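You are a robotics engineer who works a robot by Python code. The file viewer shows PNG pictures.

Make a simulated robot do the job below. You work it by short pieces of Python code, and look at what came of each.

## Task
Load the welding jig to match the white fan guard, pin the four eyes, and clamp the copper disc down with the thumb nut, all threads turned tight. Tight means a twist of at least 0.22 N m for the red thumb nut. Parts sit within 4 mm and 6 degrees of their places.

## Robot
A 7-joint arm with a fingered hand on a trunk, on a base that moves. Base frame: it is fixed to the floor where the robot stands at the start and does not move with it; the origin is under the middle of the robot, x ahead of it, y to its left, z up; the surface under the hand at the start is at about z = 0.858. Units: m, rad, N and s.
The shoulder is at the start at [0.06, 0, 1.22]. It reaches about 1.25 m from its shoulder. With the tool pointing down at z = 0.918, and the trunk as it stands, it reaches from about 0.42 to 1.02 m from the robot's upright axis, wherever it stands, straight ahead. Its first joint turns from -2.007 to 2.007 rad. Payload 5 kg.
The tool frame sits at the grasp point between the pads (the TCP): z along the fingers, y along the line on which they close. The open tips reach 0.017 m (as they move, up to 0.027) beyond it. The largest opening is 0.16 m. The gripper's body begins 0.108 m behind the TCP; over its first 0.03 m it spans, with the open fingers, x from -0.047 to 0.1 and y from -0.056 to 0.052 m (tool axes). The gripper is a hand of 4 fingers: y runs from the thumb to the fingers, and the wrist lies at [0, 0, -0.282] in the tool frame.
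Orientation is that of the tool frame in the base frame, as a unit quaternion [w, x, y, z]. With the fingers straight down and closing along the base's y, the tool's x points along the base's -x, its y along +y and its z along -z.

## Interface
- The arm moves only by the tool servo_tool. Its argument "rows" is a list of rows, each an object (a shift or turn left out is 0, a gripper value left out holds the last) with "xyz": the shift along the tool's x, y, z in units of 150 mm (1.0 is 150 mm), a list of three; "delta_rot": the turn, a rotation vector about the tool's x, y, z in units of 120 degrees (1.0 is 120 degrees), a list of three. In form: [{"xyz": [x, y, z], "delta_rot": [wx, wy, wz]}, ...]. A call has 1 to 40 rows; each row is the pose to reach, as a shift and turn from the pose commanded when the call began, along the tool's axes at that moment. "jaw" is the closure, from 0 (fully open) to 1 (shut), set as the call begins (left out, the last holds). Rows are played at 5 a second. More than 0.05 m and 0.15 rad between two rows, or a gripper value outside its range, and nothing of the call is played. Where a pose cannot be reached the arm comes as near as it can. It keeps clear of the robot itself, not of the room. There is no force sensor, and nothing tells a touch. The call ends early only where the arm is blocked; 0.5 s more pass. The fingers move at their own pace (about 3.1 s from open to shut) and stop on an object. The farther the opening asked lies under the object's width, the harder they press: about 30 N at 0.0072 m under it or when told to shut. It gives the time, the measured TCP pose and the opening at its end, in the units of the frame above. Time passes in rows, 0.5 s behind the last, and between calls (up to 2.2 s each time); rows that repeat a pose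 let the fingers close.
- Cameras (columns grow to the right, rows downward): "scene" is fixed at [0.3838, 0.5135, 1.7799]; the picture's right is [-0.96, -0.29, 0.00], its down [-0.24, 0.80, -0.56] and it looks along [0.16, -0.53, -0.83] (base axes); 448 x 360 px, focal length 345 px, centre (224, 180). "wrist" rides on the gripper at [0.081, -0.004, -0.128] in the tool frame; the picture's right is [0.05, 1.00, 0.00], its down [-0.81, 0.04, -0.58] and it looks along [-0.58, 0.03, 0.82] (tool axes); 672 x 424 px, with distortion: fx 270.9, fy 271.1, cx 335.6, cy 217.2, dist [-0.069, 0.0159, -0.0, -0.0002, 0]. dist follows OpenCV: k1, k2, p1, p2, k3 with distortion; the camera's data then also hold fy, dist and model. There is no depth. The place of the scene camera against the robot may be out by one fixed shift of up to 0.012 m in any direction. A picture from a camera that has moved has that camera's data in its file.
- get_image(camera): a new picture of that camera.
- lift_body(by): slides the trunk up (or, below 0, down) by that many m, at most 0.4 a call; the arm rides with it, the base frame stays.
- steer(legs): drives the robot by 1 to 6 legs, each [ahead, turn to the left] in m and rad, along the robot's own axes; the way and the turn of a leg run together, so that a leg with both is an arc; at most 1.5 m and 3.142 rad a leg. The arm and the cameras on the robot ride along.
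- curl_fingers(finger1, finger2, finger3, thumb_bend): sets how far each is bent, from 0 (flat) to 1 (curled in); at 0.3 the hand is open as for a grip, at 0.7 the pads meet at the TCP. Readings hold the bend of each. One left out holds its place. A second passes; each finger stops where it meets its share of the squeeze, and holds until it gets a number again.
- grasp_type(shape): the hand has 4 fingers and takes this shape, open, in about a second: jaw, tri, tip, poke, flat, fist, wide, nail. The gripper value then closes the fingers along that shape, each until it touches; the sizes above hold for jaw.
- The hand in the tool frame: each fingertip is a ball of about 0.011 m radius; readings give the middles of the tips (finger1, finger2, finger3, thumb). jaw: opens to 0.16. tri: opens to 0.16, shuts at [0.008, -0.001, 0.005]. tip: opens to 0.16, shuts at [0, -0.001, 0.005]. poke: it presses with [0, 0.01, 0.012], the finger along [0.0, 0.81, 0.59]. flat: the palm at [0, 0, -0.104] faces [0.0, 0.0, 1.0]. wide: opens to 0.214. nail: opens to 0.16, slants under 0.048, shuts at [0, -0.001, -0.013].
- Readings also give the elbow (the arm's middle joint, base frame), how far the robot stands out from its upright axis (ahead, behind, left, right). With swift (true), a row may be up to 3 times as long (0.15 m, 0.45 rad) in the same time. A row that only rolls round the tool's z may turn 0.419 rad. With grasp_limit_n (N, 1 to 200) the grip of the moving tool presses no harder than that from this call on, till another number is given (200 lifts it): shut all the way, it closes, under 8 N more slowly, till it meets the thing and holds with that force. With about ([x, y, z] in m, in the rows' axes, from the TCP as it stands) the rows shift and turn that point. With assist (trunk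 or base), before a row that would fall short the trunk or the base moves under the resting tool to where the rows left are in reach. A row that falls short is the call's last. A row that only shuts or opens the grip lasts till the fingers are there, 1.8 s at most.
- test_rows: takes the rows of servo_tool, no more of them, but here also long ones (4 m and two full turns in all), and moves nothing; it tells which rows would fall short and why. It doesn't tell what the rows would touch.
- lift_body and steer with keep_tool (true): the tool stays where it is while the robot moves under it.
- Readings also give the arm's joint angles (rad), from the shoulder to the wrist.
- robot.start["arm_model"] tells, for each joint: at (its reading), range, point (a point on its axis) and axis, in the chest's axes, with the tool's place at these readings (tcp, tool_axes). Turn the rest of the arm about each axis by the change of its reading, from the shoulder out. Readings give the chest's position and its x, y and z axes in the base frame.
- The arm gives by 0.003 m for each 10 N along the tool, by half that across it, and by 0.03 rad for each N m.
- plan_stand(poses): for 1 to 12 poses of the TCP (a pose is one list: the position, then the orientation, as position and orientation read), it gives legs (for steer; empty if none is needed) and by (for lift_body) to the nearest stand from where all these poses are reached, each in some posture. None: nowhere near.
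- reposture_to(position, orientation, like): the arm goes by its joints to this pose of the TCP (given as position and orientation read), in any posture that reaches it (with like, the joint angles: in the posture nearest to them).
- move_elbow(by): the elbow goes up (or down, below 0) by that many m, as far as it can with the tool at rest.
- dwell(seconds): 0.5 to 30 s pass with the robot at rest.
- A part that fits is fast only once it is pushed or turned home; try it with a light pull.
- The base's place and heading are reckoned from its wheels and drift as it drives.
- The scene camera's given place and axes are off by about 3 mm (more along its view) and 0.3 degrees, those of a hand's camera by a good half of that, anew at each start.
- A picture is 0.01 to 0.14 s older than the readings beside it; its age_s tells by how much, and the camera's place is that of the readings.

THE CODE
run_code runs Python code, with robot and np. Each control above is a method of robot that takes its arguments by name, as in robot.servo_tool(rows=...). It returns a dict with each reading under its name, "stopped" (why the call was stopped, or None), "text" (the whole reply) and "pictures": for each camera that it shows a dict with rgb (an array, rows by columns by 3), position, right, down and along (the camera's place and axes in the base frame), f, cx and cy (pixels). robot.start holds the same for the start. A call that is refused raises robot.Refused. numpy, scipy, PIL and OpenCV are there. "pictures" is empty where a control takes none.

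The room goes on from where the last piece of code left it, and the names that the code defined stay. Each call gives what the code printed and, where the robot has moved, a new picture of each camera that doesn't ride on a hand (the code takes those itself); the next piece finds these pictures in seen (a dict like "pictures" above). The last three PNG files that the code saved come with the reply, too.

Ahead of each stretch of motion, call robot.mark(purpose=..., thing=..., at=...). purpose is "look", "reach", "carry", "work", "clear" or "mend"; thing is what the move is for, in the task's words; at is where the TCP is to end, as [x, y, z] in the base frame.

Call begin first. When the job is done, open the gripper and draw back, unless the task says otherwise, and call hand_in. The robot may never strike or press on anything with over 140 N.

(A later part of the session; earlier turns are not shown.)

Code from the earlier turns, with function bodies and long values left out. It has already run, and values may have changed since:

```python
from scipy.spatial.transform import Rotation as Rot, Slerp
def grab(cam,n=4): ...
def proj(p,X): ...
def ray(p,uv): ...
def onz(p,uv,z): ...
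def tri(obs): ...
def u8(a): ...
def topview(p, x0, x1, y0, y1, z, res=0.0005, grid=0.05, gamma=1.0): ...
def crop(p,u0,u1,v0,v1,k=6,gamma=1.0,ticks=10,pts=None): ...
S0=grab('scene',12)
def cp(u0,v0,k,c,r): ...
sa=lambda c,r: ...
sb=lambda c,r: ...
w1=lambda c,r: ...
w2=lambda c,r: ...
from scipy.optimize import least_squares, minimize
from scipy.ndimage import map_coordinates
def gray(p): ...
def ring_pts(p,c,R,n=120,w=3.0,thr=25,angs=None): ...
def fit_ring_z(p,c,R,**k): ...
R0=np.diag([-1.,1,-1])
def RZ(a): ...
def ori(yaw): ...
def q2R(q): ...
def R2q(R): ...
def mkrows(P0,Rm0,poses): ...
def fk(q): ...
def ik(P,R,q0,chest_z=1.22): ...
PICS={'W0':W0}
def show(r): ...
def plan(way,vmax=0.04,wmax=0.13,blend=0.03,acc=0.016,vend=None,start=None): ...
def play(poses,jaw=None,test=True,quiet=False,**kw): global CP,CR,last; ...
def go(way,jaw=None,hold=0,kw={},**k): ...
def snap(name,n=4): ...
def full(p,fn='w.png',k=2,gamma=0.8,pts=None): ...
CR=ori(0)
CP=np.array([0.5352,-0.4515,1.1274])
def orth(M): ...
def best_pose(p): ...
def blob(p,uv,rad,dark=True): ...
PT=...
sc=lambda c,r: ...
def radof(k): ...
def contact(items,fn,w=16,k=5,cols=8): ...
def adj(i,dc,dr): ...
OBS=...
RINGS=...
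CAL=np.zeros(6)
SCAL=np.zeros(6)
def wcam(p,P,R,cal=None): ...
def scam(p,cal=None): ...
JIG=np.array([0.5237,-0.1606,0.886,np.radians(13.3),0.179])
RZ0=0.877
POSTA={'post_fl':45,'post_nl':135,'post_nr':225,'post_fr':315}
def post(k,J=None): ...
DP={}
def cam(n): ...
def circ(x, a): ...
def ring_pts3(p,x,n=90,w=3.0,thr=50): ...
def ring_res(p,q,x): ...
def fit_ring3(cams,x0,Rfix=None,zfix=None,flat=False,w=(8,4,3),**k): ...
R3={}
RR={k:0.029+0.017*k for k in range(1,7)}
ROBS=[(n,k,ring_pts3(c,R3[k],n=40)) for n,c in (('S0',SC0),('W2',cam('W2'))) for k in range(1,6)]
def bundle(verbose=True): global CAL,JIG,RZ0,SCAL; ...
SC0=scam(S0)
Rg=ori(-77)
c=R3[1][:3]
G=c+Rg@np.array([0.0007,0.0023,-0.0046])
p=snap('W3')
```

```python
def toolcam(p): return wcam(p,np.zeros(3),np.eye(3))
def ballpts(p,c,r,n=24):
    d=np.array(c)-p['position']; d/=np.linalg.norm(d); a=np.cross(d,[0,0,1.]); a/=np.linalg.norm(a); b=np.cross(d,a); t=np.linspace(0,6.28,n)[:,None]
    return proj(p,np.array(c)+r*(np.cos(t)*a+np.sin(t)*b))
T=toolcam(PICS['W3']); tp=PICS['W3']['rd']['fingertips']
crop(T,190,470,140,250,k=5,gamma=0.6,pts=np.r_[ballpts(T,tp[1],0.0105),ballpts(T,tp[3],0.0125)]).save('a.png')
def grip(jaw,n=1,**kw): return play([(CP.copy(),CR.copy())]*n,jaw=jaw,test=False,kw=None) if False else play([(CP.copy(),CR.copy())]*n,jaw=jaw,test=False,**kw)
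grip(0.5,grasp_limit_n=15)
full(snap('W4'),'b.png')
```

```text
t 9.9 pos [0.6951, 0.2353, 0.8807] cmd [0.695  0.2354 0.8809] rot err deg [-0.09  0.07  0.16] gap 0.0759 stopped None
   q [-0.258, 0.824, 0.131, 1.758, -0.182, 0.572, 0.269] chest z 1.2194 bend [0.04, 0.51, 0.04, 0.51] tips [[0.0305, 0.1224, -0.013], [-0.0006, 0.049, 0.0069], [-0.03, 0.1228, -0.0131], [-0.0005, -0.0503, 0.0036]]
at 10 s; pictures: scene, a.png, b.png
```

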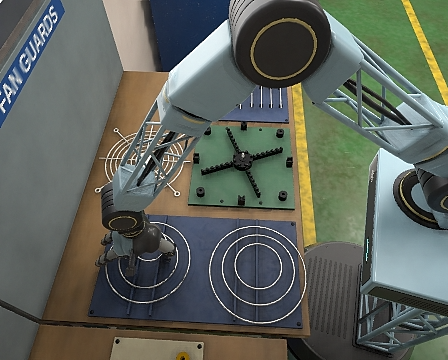

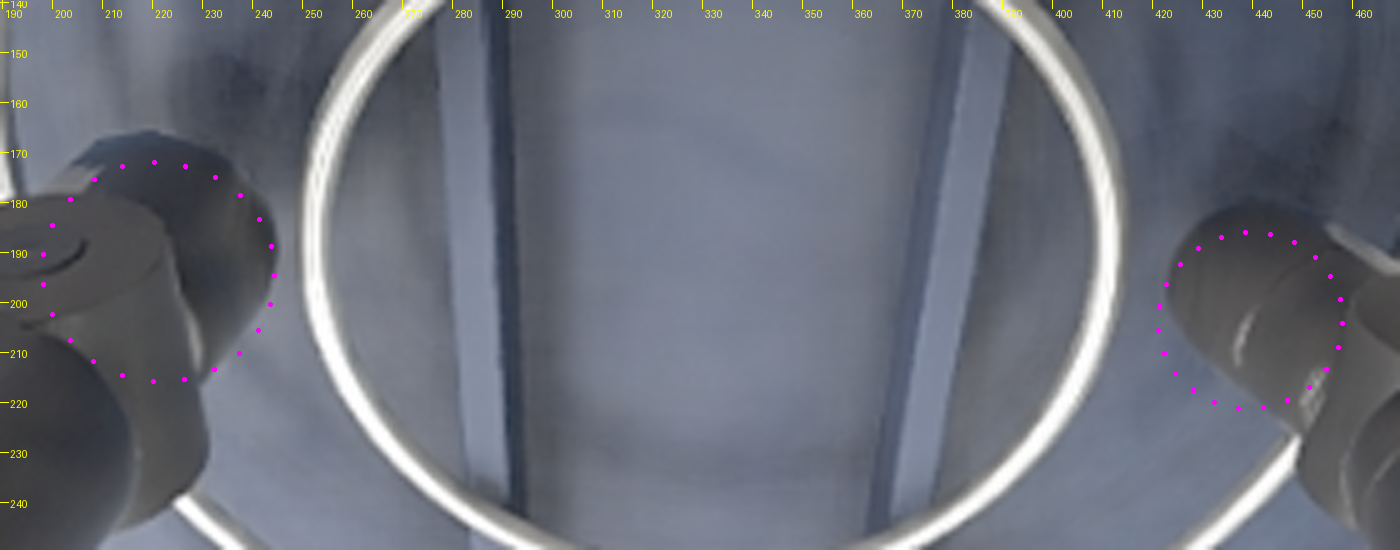

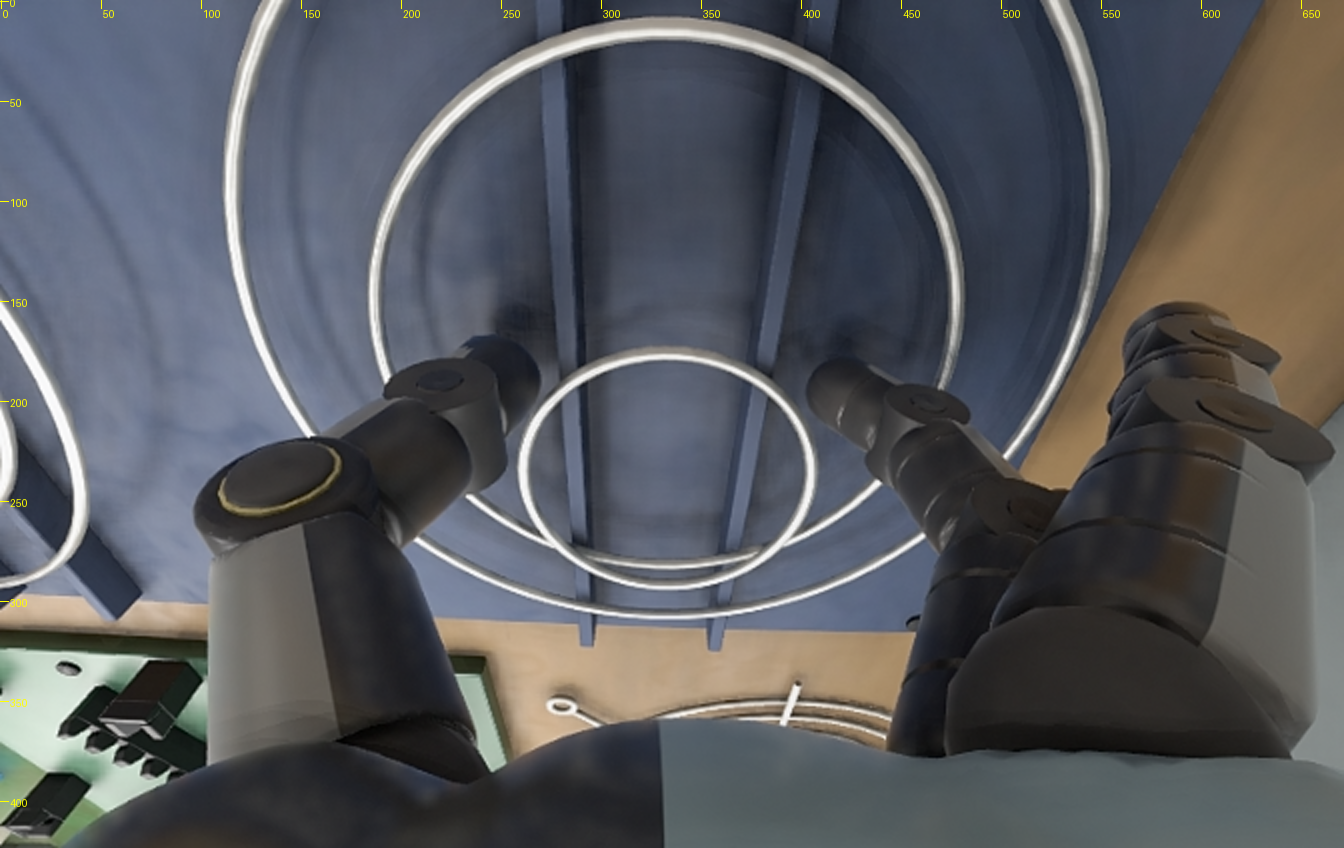

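```python
C4=cam('W4'); S1=scam(grab('scene',4))
q=np.array([[668,353],[523,470],[812,470],[668,585],[560,392],[775,392],[560,542],[775,542]])/2-.25
x=least_squares(lambda y:np.r_[ring_res(C4,q,y),(y[3]-0.046)/1e-5],[0.70,0.20,0.878,0.046,0,0],x_scale=1e-3).x
R3[1]=fit_ring3([C4],x,Rfix=0.046,w=(3,3))
print('in tool',C4['R'].T@(R3[1][:3]-C4['P']))
for k in (3,5): R3[k]=fit_ring3([C4],R3[k],Rfix=RR[k],w=(4,3))
T=toolcam(PICS['W4']); tp=PICS['W4']['rd']['fingertips']
crop(T,200,470,145,305,k=5,gamma=0.6,pts=np.r_[ballpts(T,tp[1],0.0105),ballpts(T,tp[3],0.0125)]).save('a.png')
T=toolcam(PICS['W0']); tp=PICS['W0']['rd']['fingertips']
crop(T,130,600,110,270,k=3,gamma=0.6,pts=np.r_[ballpts(T,tp[0],0.0105),ballpts(T,tp[1],0.0105),ballpts(T,tp[2],0.0105),ballpts(T,tp[3],0.0125)]).save('b.png')
crop(S1,90,200,205,310,k=10,gamma=0.7).save('c.png')
```

```text
ring [0.7027 0.2036 0.8778 0.046 ] tilt deg [-3.2 -1.2] n [89] res px 0.13
in tool [-0.03313004  0.00038455  0.00287905]
ring [0.6914 0.2424 0.8758 0.08  ] tilt deg [-0.2  0. ] n [71] res px 0.1
ring [0.6905 0.2467 0.8757 0.114 ] tilt deg [-0.5 -0.1] n [58] res px 0.06
at 10 s; pictures: a.png, b.png, c.png
```

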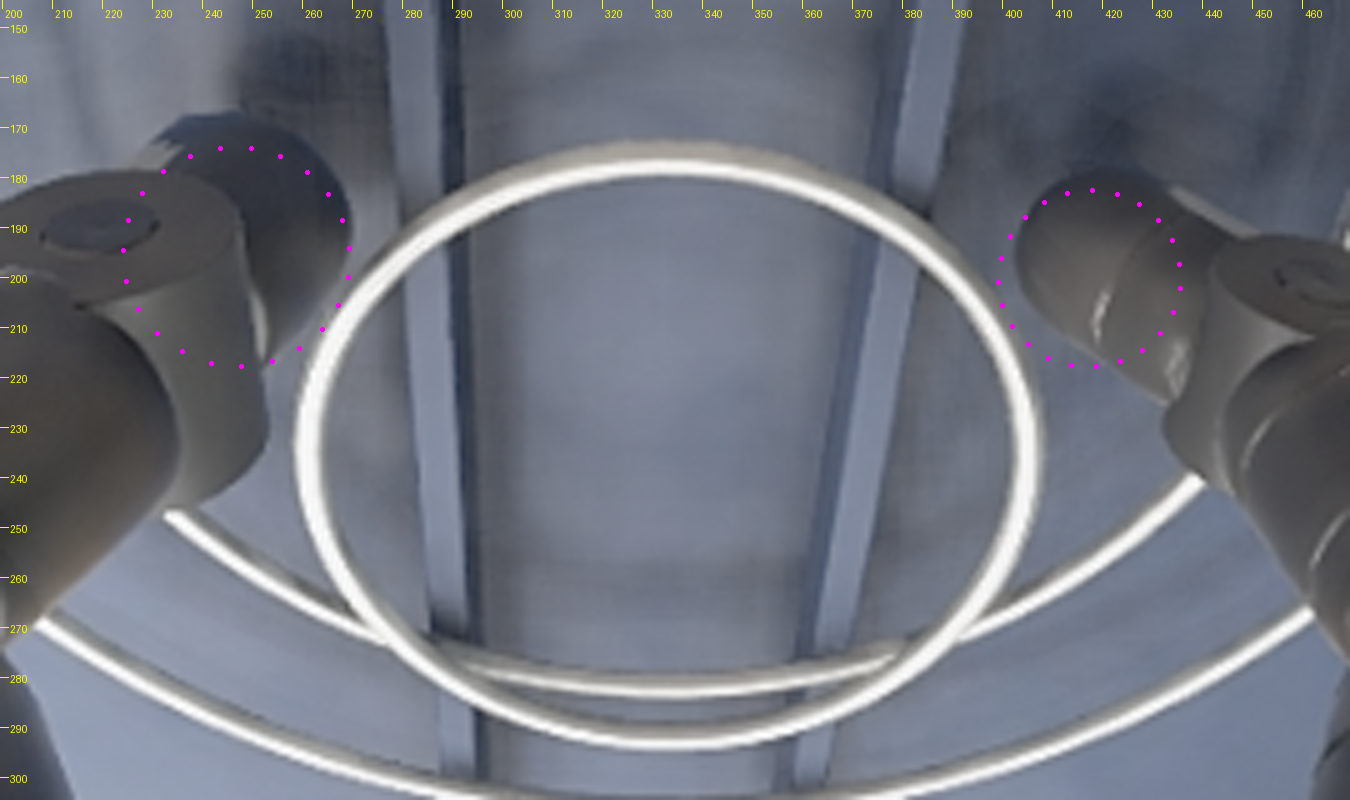

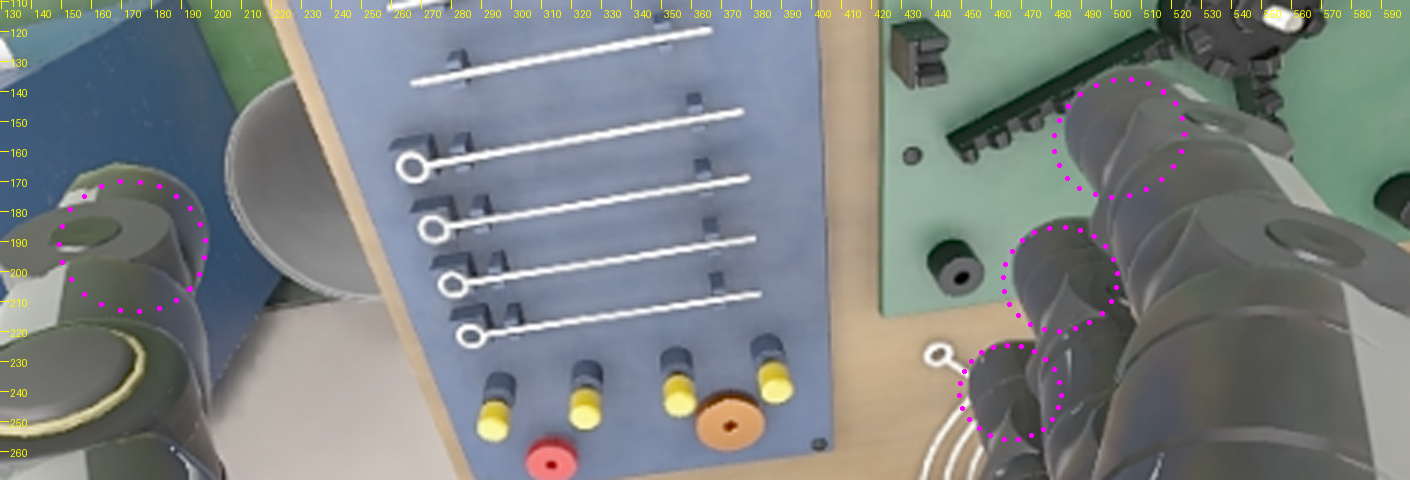

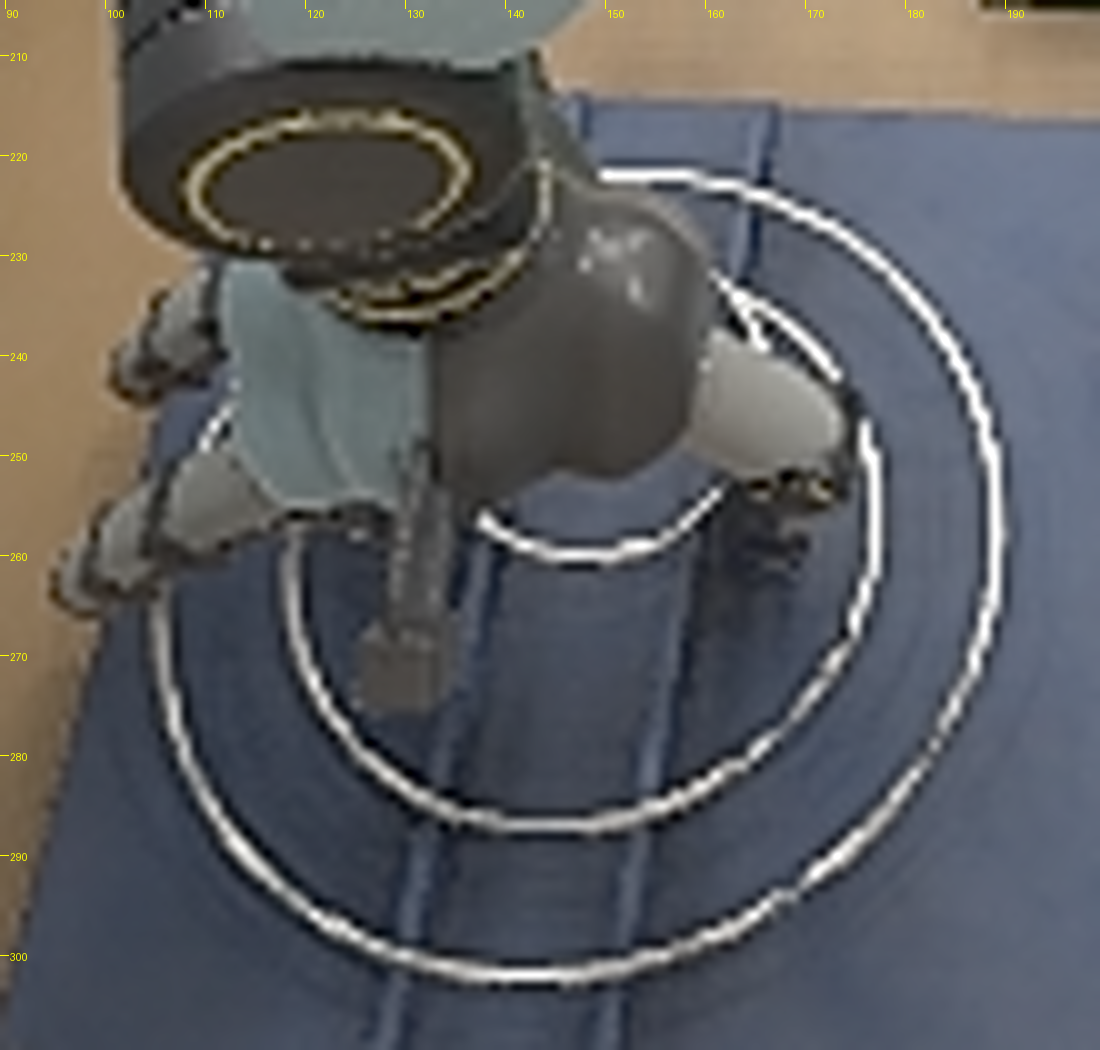

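```python
def ring_point(x,az):
    return circ(x,np.array([np.radians(az)]))[0]
Wp=ring_point(R3[1],103); Rg=ori(-167)
G=Wp+Rg@np.array([0,0.0,-0.0045]); print(Wp,G)
robot.mark(purpose='mend',thing='smallest ring',at=G.tolist())
go([(CP+[0,0.002,0.028],CR)],vend=0.008)
go([(G+[0,0,0.028],Rg),(G,Rg,0.012)],jaw=1-0.014/0.16,blend=0.008)
p=snap('W5'); C=cam('W5'); tp=p['rd']['fingertips']; T=toolcam(p)
full(p)
x=fit_ring3([C],R3[1],Rfix=0.046,w=(4,3)); print('in tool',C['R'].T@(ring_point(x,103)-C['P']))
crop(T,265,425,140,260,k=8,gamma=0.6,pts=np.r_[ballpts(T,tp[1],0.0105),ballpts(T,tp[3],0.0125)]).save('a.png')
```

```text
[0.69233149 0.24838472 0.87508711] [0.69233149 0.24838472 0.87958711]
t 11.1 pos [0.6948, 0.2372, 0.9089] cmd [0.695  0.2374 0.9089] rot err deg [0.   0.   0.16] gap 0.0806 stopped None
   q [-0.255, 0.78, 0.14, 1.763, -0.173, 0.611, 0.265] chest z 1.2194 bend [0.02, 0.5, 0.02, 0.5] tips [[0.0306, 0.1241, -0.0145], [0.0002, 0.0504, 0.0063], [-0.0303, 0.1241, -0.0146], [-0.0001, -0.0532, 0.0045]]
t 14.8 pos [0.6924, 0.2483, 0.8794] cmd [0.6923 0.2484 0.8796] rot err deg [ 0.1   0.13 -0.03] gap 0.0134 stopped None
   q [-0.545, 0.84, -0.234, 1.751, 0.319, 0.59, 1.463] chest z 1.2194 bend [0.02, 0.67, 0.02, 0.66] tips [[0.0306, 0.1241, -0.0145], [0.0005, 0.0167, 0.0068], [-0.0303, 0.1241, -0.0146], [0.0001, -0.0188, 0.0044]]
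ring [0.7054 0.2009 0.8775 0.046 ] tilt deg [-3.8 -0.1] n [72] res px 0.3
in tool [0.00179516 0.00279306 0.00515904]
at 15 s; pictures: scene, w.png, a.png
```

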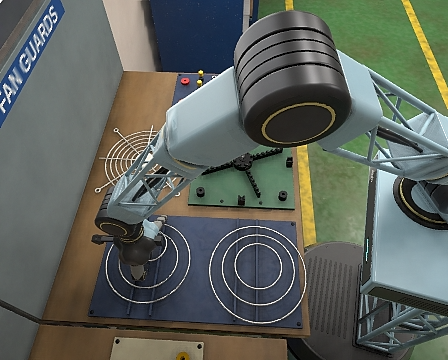

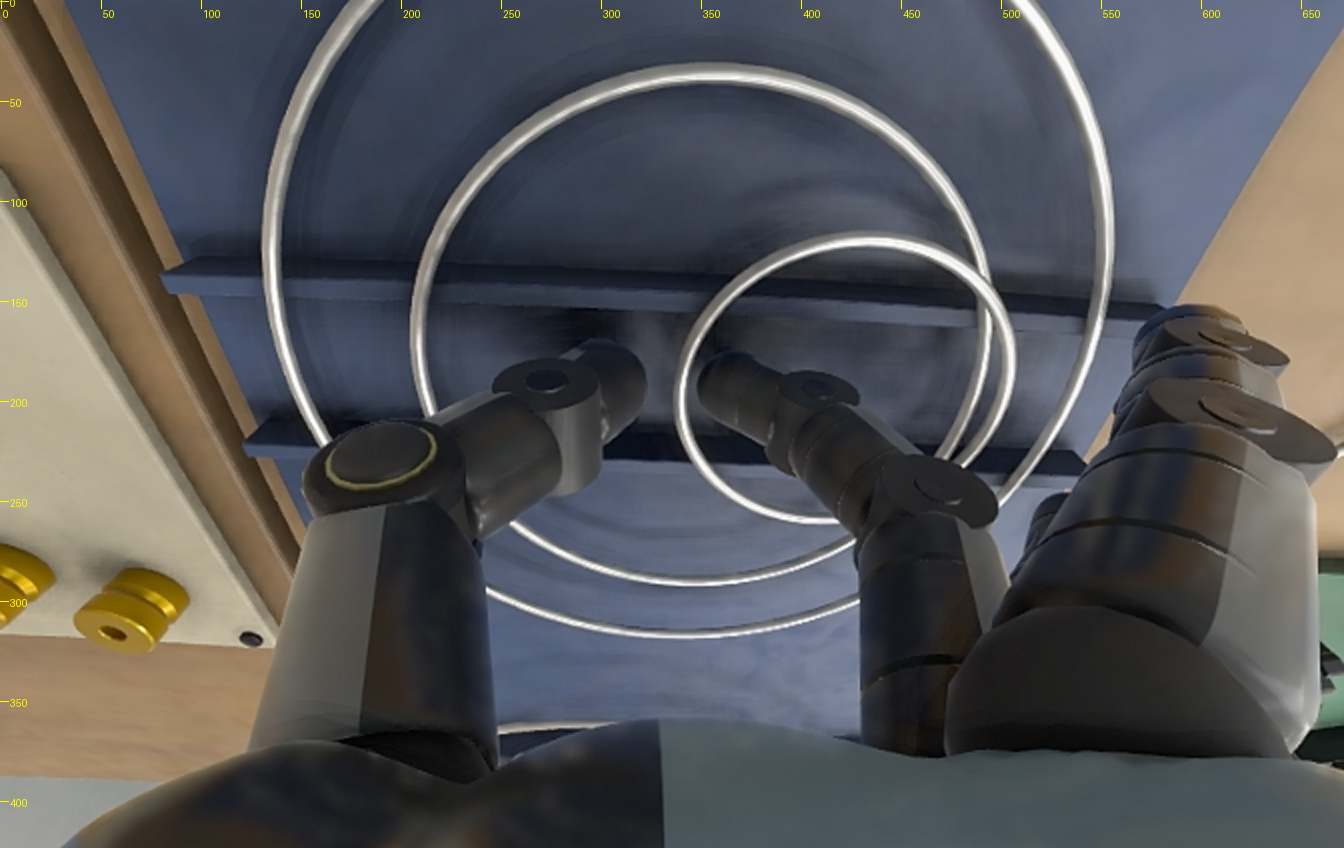

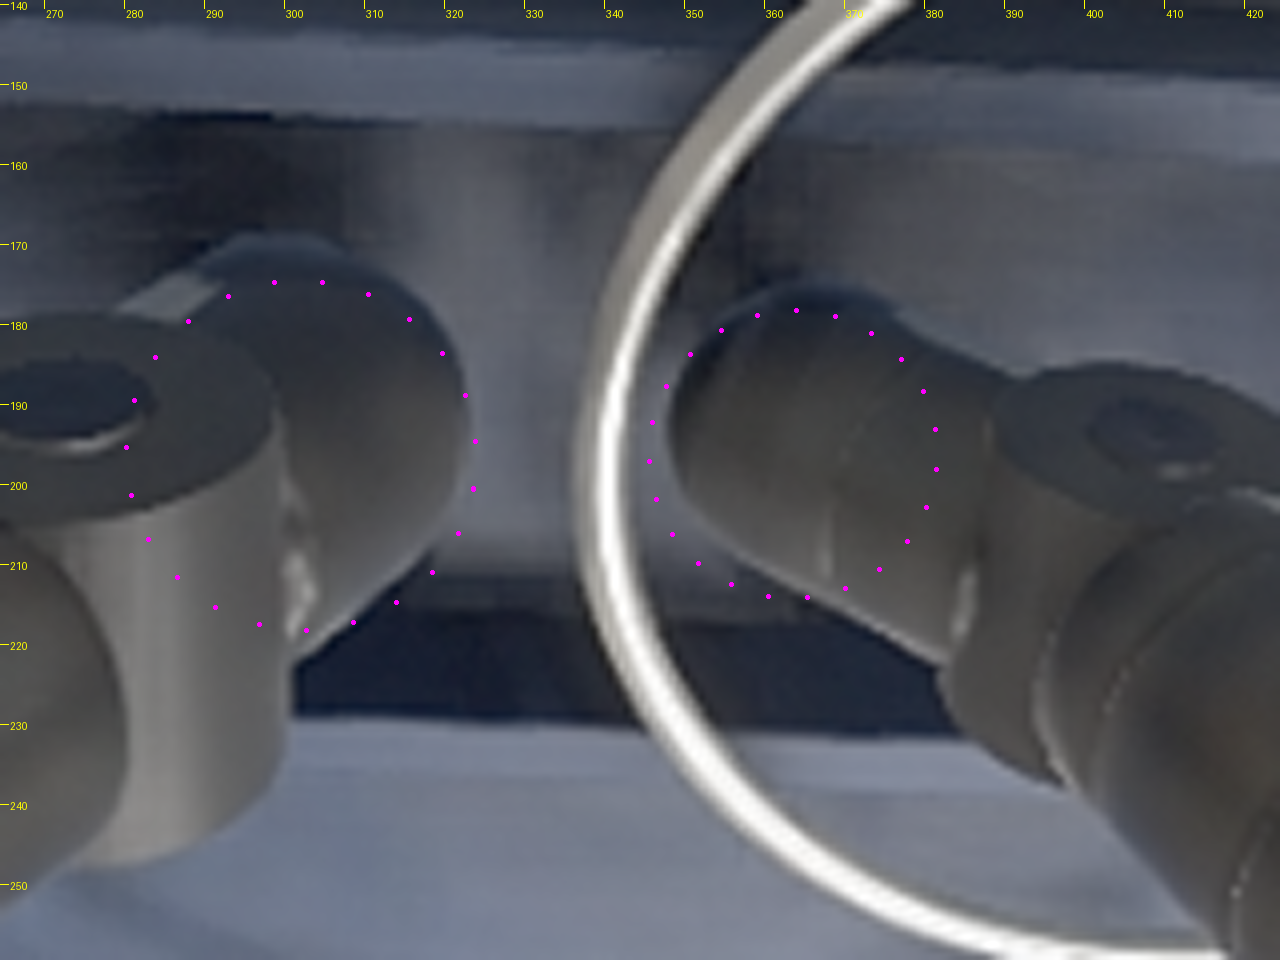

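```python
def gray(p):
    a=p['rgb'].astype(np.float32); return 4*(a[...,0]-0.72*np.maximum(a[...,1],a[...,2])) if 'dist' in p else a.min(2)
def ring_pts3(p,x,n=90,w=3.0,thr=50):
    g=gray(p); lum=p['rgb'].min(2); out=[]
    for a in np.linspace(0,2*np.pi,n,endpoint=False):
        X,X2=circ(x,np.array([a,a+.01]))
        dd=(X-p['position'])@p['along']
        if dd<0.03: continue
        uv=proj(p,X); t=proj(p,X2)-uv; t/=np.linalg.norm(t); nn=np.array([-t[1],t[0]])
        wp=0.004*p['f']/dd; W=w+wp/2; s=np.arange(-W,W+.01,.25); q=uv+s[:,None]*nn
        if q[:,0].min()<1 or q[:,1].min()<1 or q[:,0].max()>g.shape[1]-2 or q[:,1].max()>g.shape[0]-2: continue
        v=map_coordinates(g,[q[:,1],q[:,0]],order=1); l=map_coordinates(lum,[q[:,1],q[:,0]],order=1); b=max(v[:2].mean(),v[-2:].mean())
        if v.max()-b<thr or l.max()<150: continue
        ww=np.clip(v-(b+0.25*(v.max()-b)),0,0.3*(v.max()-b)); wid=ww.sum()/ww.max()*.25
        if 'dist' in p and not 0.6*wp<wid<1.5*wp+2: continue
        out.append(uv+nn*(ww@s/ww.sum()))
    return np.array(out).reshape(-1,2)
ROBS=[o for o in ROBS if o[0]=='S0']
for n,ks in (('W2',(1,2,3,4,5)),('W3',(1,3,5)),('W5',(3,5))):
    C=cam(n)
    for k in ks:
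        g=RINGS[k]; x=fit_ring3([C],[g[0],g[1],RZ0,g[2],0,0],Rfix=RR[k],flat=True,w=(6,3)); ROBS.append((n,k,ring_pts3(C,x,n=40)))
bundle(); SC0=scam(S0)
for n in ('W4','W5'):
    C=cam(n); x=fit_ring3([C],R3[1],Rfix=0.046,w=(4,3)); print(n,'in tool',C['R'].T@(ring_point(x,103)-C['P']))
```

```text
ring [0.6929 0.2343 0.8761 0.046 ] tilt deg [-0.  0.] n [90] res px 0.07
ring [0.3966 0.1777 0.8761 0.063 ] tilt deg [ 0. -0.] n [44] res px 0.05
ring [0.6912 0.2421 0.8761 0.08  ] tilt deg [-0.  0.] n [90] res px 0.06
ring [0.3951 0.1847 0.8764 0.097 ] tilt deg [ 0. -0.] n [41] res px 0.08
ring [0.6903 0.246  0.8761 0.114 ] tilt deg [0. 0.] n [62] res px 0.07
ring [0.6932 0.2346 0.8759 0.046 ] tilt deg [-0. -0.] n [88] res px 0.19
ring [0.6914 0.2424 0.876  0.08  ] tilt deg [-0.  0.] n [70] res px 0.12
ring [0.6908 0.2462 0.8759 0.114 ] tilt deg [-0. -0.] n [46] res px 0.06
ring [0.6946 0.2392 0.8761 0.08  ] tilt deg [-0. -0.] n [54] res px 0.12
ring [0.6937 0.243  0.876  0.114 ] tilt deg [-0.  0.] n [49] res px 0.12
CAL [-2.69 -0.76  0.25  0.23  2.01  0.19] sd [0.43 0.43 1.49 1.17 1.06 1.24]
SCAL [ 5.78 -0.23  6.23 -5.12 -0.39  6.77]
JIG [ 0.5277 -0.1592  0.8831  0.2294  0.18  ] 13.15 sd [0.44 0.51 1.56 1.35 0.22 1.52] ring z 0.876
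{1: [0.6933, 0.2315, 0.046], 3: [0.6915, 0.2393, 0.08], 5: [0.6907, 0.2432, 0.1139], 2: [0.397, 0.1742, 0.063], 4: [0.3954, 0.181, 0.097], 6: [0.3921, 0.1907, 0.131]}
{'post_nr': [0.4327, -0.3121, 0.8831], 'post_fr': [0.6805, -0.2542, 0.8831], 'post_fl': [0.6227, -0.0064, 0.8831], 'post_nl': [0.3748, -0.0643, 0.8831], 'scr1': [0.5031, -0.3179, 0.8622], 'scr2': [0.5517, 0.0017, 0.8617], 'scr3': [0.4313, -0.0285, 0.864], 'ts1': [0.4758, -0.6171, 0.8589], 'ts2': [0.8847, -0.5225, 0.8572], 'ts3': [0.8323, -0.2983, 0.8574], 'ts4': [0.421, -0.3944, 0.861], 'eye1': [0.6341, -0.5497, 0.8767], 'eye2': [0.6692, -0.5417, 0.8757], 'eye3': [0.7045, -0.5338, 0.8753], 'eye4': [0.7392, -0.5254, 0.8759], 'nut': [0.8449, -0.4785, 0.8726], 'disc': [0.8082, -0.364, 0.8686], 'seyeA': [0.7536, -0.2372, 0.8557], 'seyeB': [0.696, 0.0108, 0.856], 'rs1': [0.8436, 0.1362, 0.8589], 'rs2': [0.3223, 0.0125, 0.86]}
{'W0': [-0.2, -0.4, -0.0, -0.2, -0.0, -1.3], 'W1': [0.5, 0.8, -0.3, 0.8, -0.5, 1.8], 'W2': [0.0, -0.1, 0.0, -0.9, -0.3, -0.1], 'W3': [-0.0, -0.2, 0.2, 0.8, 0.6, 0.1], 'W5': [-0.2, 0.2, 0.0, 0.2, 0.1, -0.0]}
[]
ring [0.7029 0.2009 0.8775 0.046 ] tilt deg [-3.2 -1. ] n [76] res px 0.14
W4 in tool [0.01005896 0.00013524 0.00587085]
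ring [0.7027 0.2012 0.8781 0.046 ] tilt deg [-3.3 -1. ] n [61] res px 0.19
W5 in tool [-0.0006157   0.00208078  0.00437283]
at 15 s; pictures: none, as the robot has not moved
```

```python
go([(CP+CR@np.array([0,0.0018,-0.0005]),CR)],jaw=1-0.0015/0.16,hold=3,kw=dict(grasp_limit_n=10))
p=snap('W6'); C=cam('W6'); tp=p['rd']['fingertips']; T=toolcam(p)
x=fit_ring3([C],x,Rfix=0.046,w=(6,4,3)); print('in tool',C['R'].T@(ring_point(x,103)-C['P']))
full(p)
crop(T,265,425,140,260,k=8,gamma=0.6,pts=np.r_[ballpts(T,tp[1],0.0105),ballpts(T,tp[3],0.0125)]).save('a.png')
```

```text
t 16.1 pos [0.6933, 0.2462, 0.8818] cmd [0.6927 0.2466 0.8801] rot err deg [-0.01  0.11 -0.03] gap 0.0003 stopped None
   q [-0.546, 0.836, -0.237, 1.751, 0.318, 0.593, 1.464] chest z 1.2194 bend [0.1, 0.7, 0.1, 0.69] tips [[0.0301, 0.1157, -0.0078], [0.0006, 0.009, 0.0055], [-0.0298, 0.1132, -0.0041], [0.0006, -0.0131, 0.0045]]
ring [0.7034 0.2017 0.8799 0.046 ] tilt deg [-1.3 -0.5] n [54] res px 0.13
in tool [-0.00063787 -0.00048656  0.00386865]
at 17 s; pictures: scene, w.png, a.png
```

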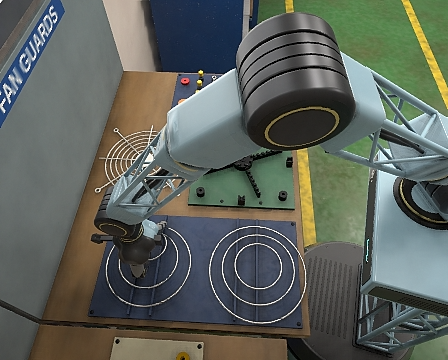

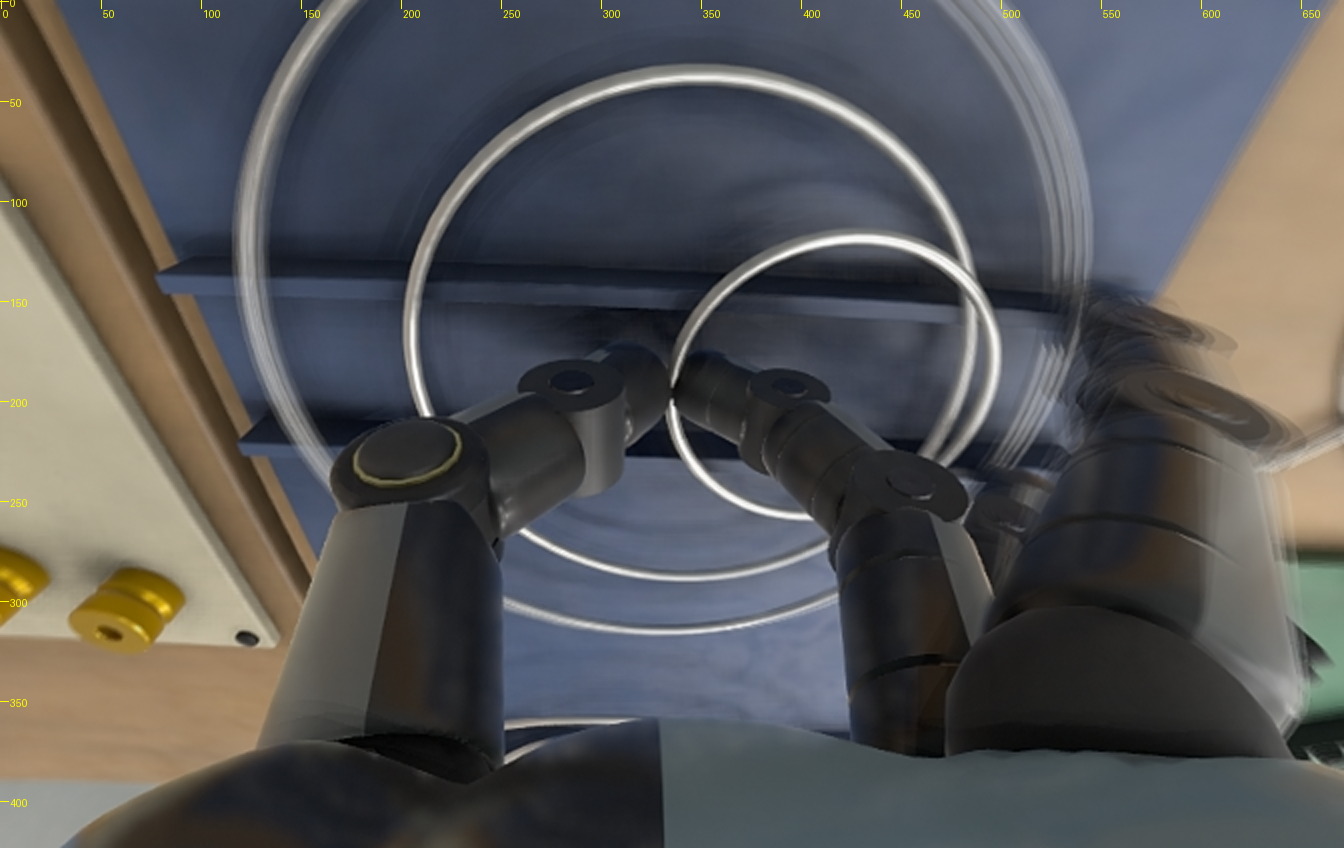

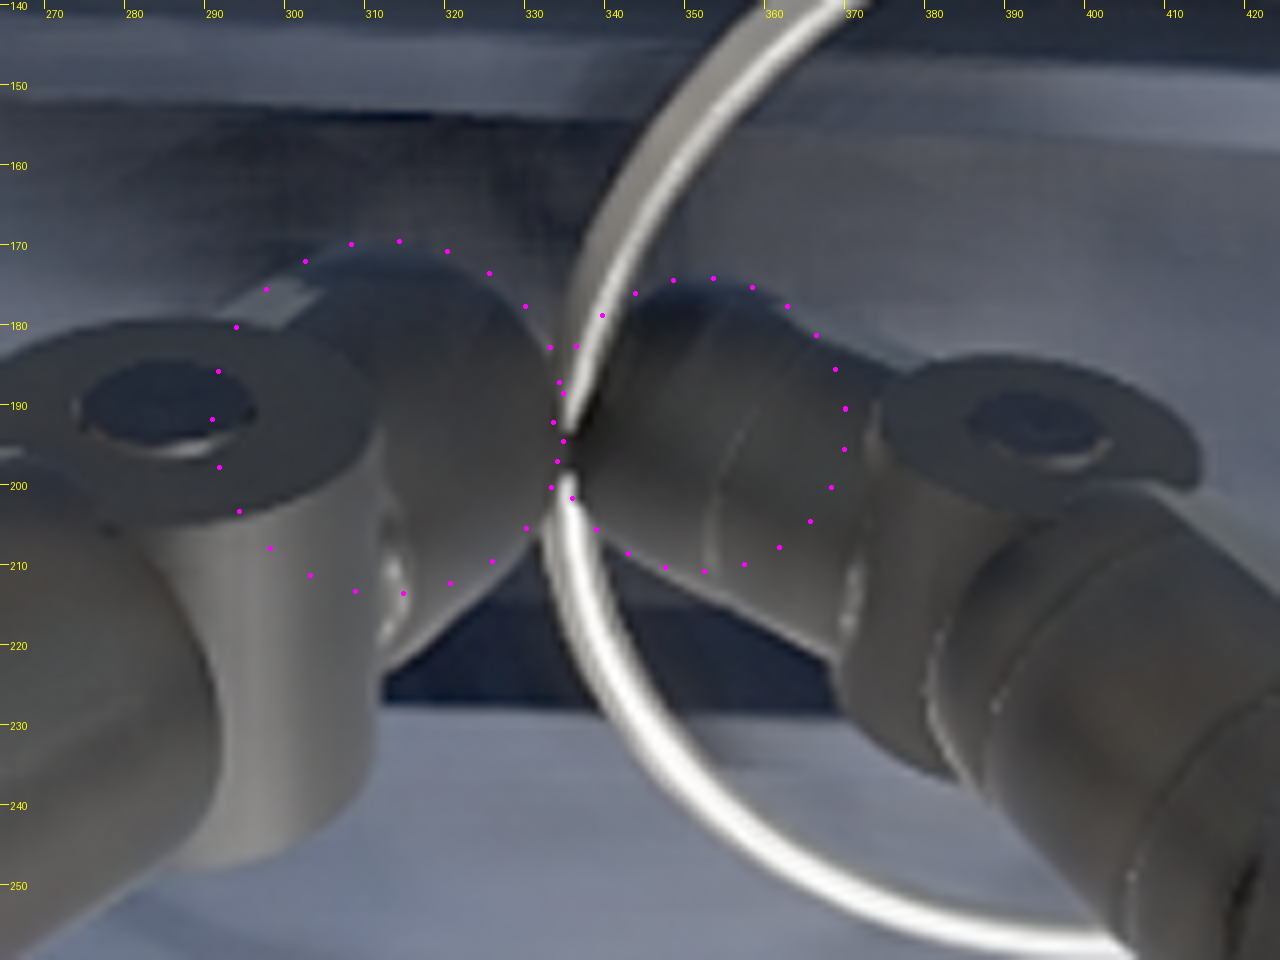

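```python
p=snap('W7',1); C=cam('W7'); full(p)
x=fit_ring3([C],x,Rfix=0.046,w=(6,4,3)); print('in tool',C['R'].T@(ring_point(x,103)-C['P']))
print(p['position'],PICS['W6']['position'])
print(robot.test_rows(rows=[{'xyz':[0,0,-0.1]}]))
```

```text
ring [0.7023 0.2021 0.8783 0.046 ] tilt deg [ 0.4 -0. ] n [51] res px 0.12
in tool [-0.00056943 -0.00039038  0.00377307]
[0.7696 0.2706 1.0124] [0.7719 0.2694 1.013 ]
{'stopped': None, 'text': 'every row is in reach\nfingertips at the last pose, as now bent (base frame): [[0.745, 0.152, 0.896], [0.695, 0.238, 0.89], [0.687, 0.136, 0.896], [0.69, 0.259, 0.892]]', 'every row is in reach': '', 'fingertips at the last pose, as now bent (base frame)': [[0.745, 0.152, 0.896], [0.695, 0.238, 0.89], [0.687, 0.136, 0.896], [0.69, 0.259, 0.892]], 'pictures': {}}
at 17 s; pictures: scene, w.png
```

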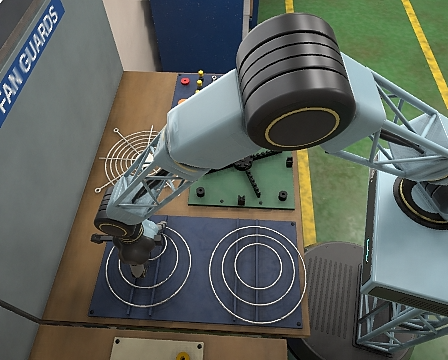

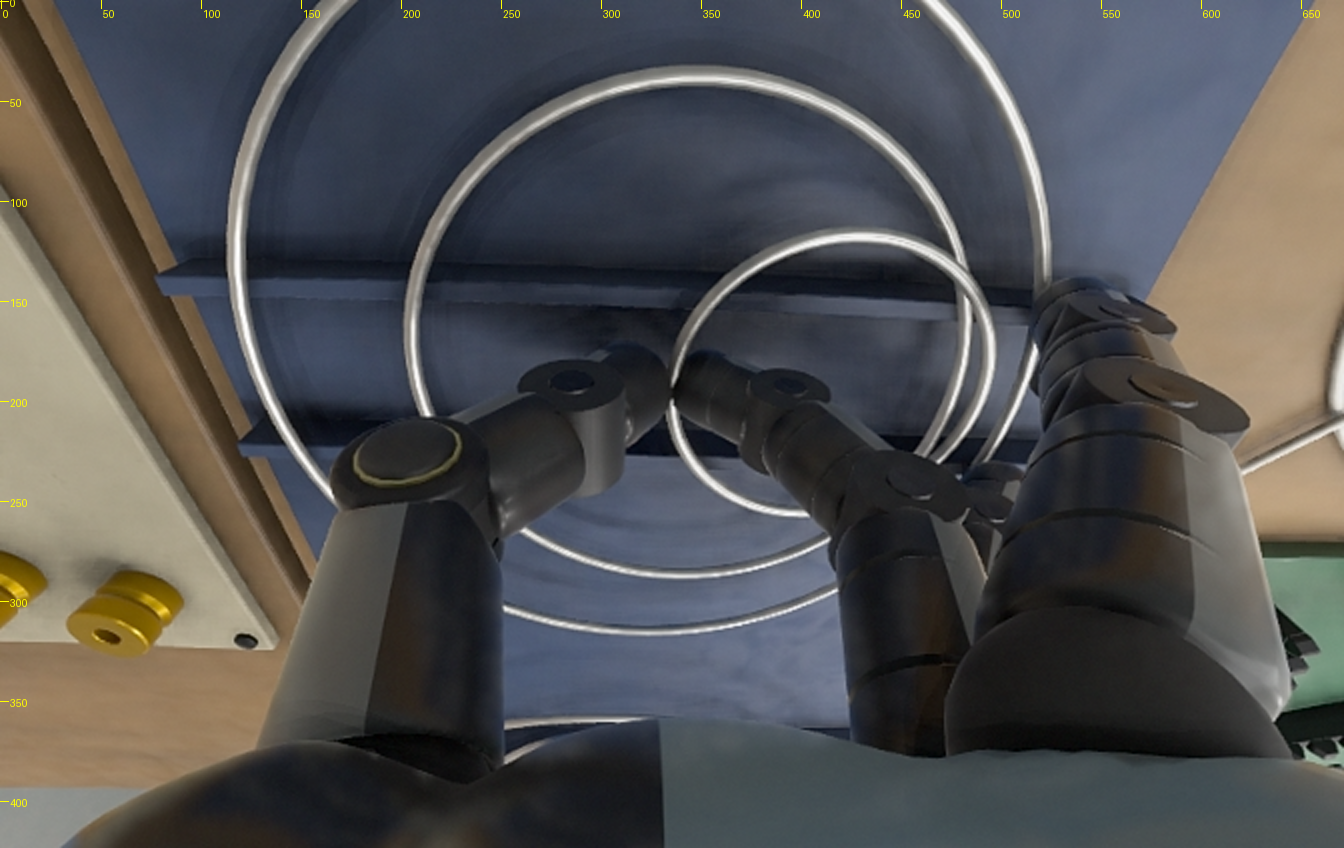

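```python
robot.mark(purpose='carry',thing='smallest ring',at=[0.53,-0.12,0.90])
go([(CP+[0,0,0.025],CR,0.012),(CP+[-0.02,-0.04,0.06],CR,0.025)],blend=0.015)
p=snap('W8',1); C=cam('W8'); full(p); T=toolcam(p)
```

```text
t 18.7 pos [0.6738, 0.2059, 0.941] cmd [0.6727 0.2066 0.9401] rot err deg [ 0.11  0.01 -0.14] gap 0.0003 stopped None
   q [-0.522, 0.702, -0.26, 1.855, 0.297, 0.62, 1.422] chest z 1.2194 bend [0.23, 0.7, 0.18, 0.69] tips [[0.0298, 0.0997, 0.0035], [0.0006, 0.009, 0.0055], [-0.0299, 0.1036, 0.0011], [-0.0001, -0.0114, 0.0034]]
at 19 s; pictures: scene, w.png
```

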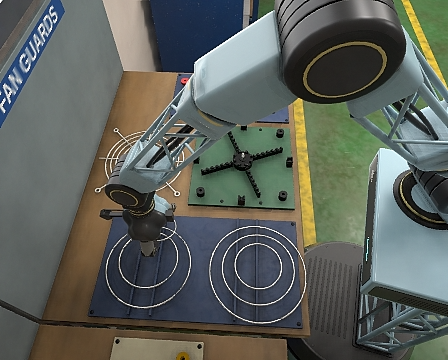

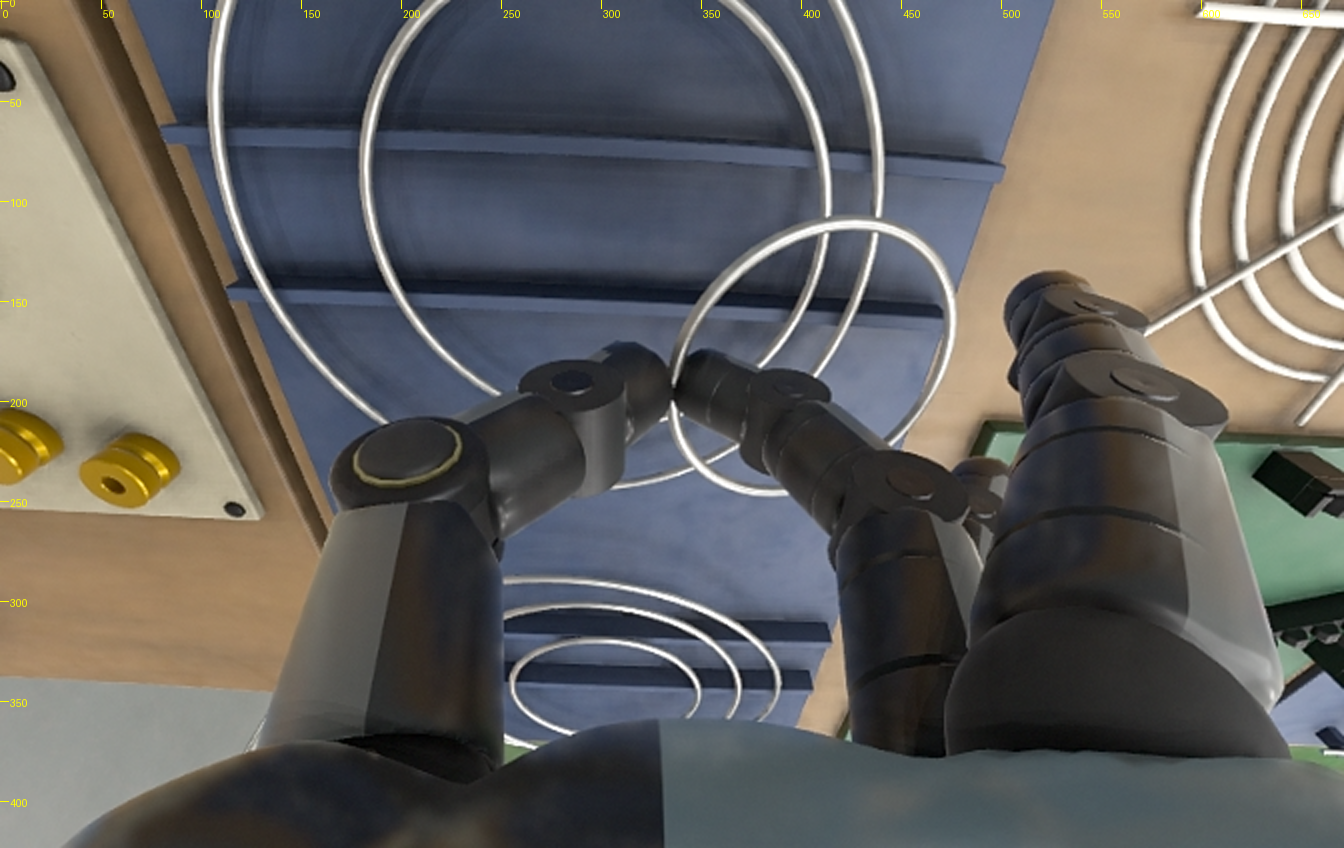

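```python
def held_ring(p,k,side=1,guess=None,scan=np.arange(-5,86,2.5)):
    # ring in a frame at the TCP with z up: (x,y,z)=(-xt,yt,-zt)
    T=wcam(p,np.zeros(3),R0); g=gray(T); best=None
    if guess is None:
        a=np.linspace(0,2*np.pi,200)
        for th in scan:
            for dx in np.arange(-0.012,0.0121,0.003):
                t=np.radians(th); x=np.array([dx,side*RR[k]*np.cos(t),-0.004-RR[k]*np.sin(t),RR[k],-side*t,0])
                uv=proj(T,circ(x,a)); s=np.clip(map_coordinates(p['rgb'].min(2),[uv[:,1],uv[:,0]],order=1,cval=60),100,220).mean()
                if best is None or s>best[0]: best=(s,x)
        guess=best[1]
    x=fit_ring3([T],guess,Rfix=RR[k],w=(6,4,3,3))
    P=circ(x,np.linspace(0,2*np.pi,720)); i=np.argmin(np.linalg.norm(P-[0,0,-0.005],axis=1)); print('  pinch point (z up)',P[i].round(4))
    return x,T
xh,T=held_ring(PICS['W8'],1)
p=snap('W9',1); xh,T=held_ring(p,1,guess=xh)
full(p,pts=proj(T,circ(xh,np.linspace(0,6.28,40))))
```

```text
ring [ 0.      0.0444 -0.0149  0.046 ] tilt deg [-13.5   0.5] n [45] res px 0.11
  pinch point (z up) [-0.     -0.0003 -0.0042]
ring [ 0.      0.0444 -0.0149  0.046 ] tilt deg [-13.6   0.5] n [43] res px 0.09
  pinch point (z up) [-0.     -0.0003 -0.0041]
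at 19 s; pictures: w.png
```

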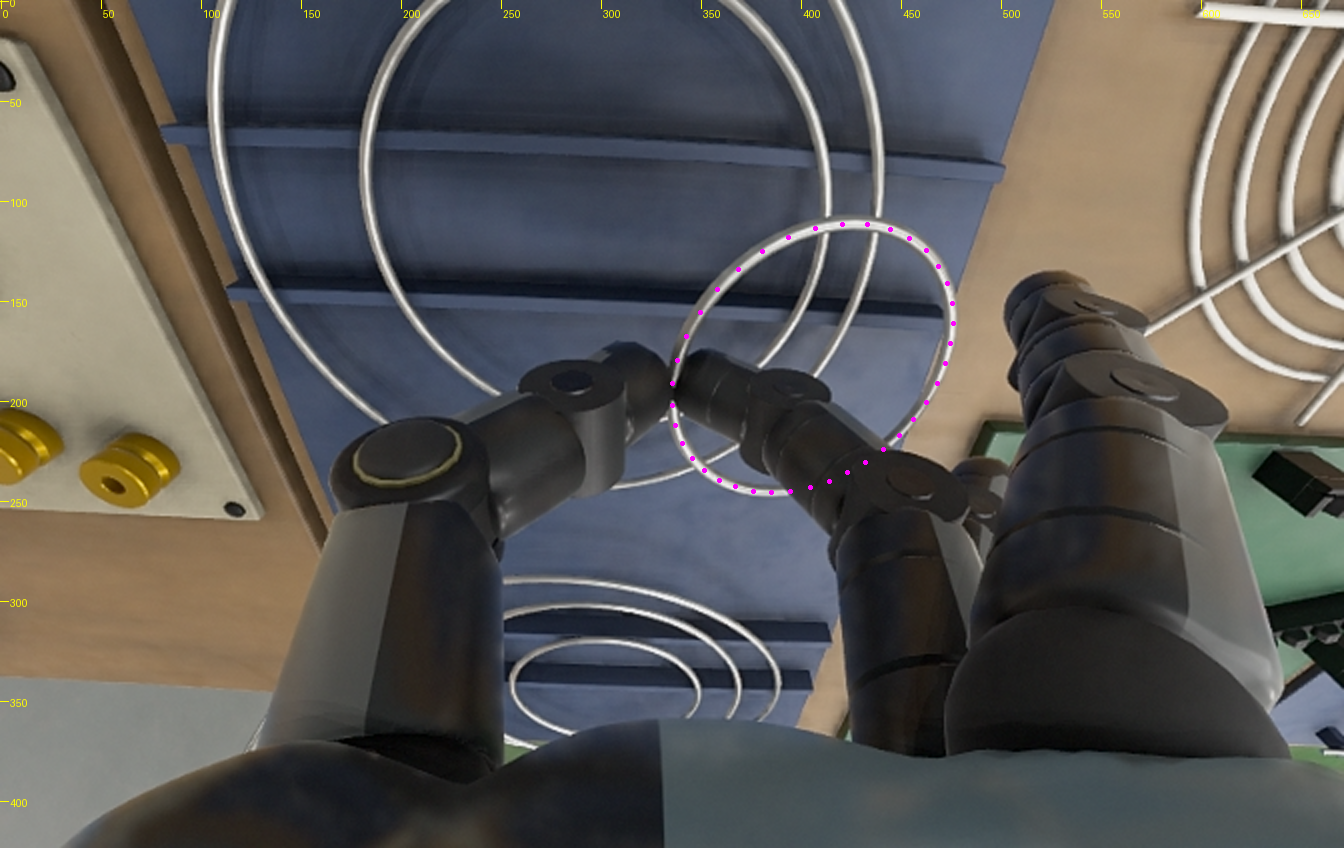

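```python
def jp(az,r,z): a=JIG[3]+np.radians(az); return np.array([JIG[0]+r*np.cos(a),JIG[1]+r*np.sin(a),z])
JA=np.degrees(JIG[3])
Rp=ori(JA+67.5-270); G=jp(67.5,0.044,0.905)
robot.mark(purpose='carry',thing='smallest ring',at=G.tolist())
go([(G+[0,0,0.058],Rp)],vmax=0.035)
p=snap('W10',2); xh,T=held_ring(p,1)
full(p,pts=proj(T,circ(xh,np.linspace(0,6.28,20))),gamma=0.6)
```

```text
t 21.8 pos [0.5336, -0.1168, 0.9658] cmd [ 0.5348 -0.1158  0.963 ] rot err deg [-0.21  0.25  0.29] gap 0.0004 stopped None
   q [-0.045, 0.483, -0.326, 2.257, 0.339, 0.449, 1.176] chest z 1.22 bend [0.24, 0.7, 0.18, 0.69] tips [[0.0298, 0.0997, 0.0035], [0.0006, 0.009, 0.0055], [-0.0299, 0.1036, 0.0011], [-0.0001, -0.0114, 0.0034]]
ring [-0.0001  0.0437 -0.0175  0.046 ] tilt deg [-18.    0.5] n [38] res px 0.07
  pinch point (z up) [-0.0002 -0.0001 -0.0033]
at 22 s; pictures: scene, w.png
```

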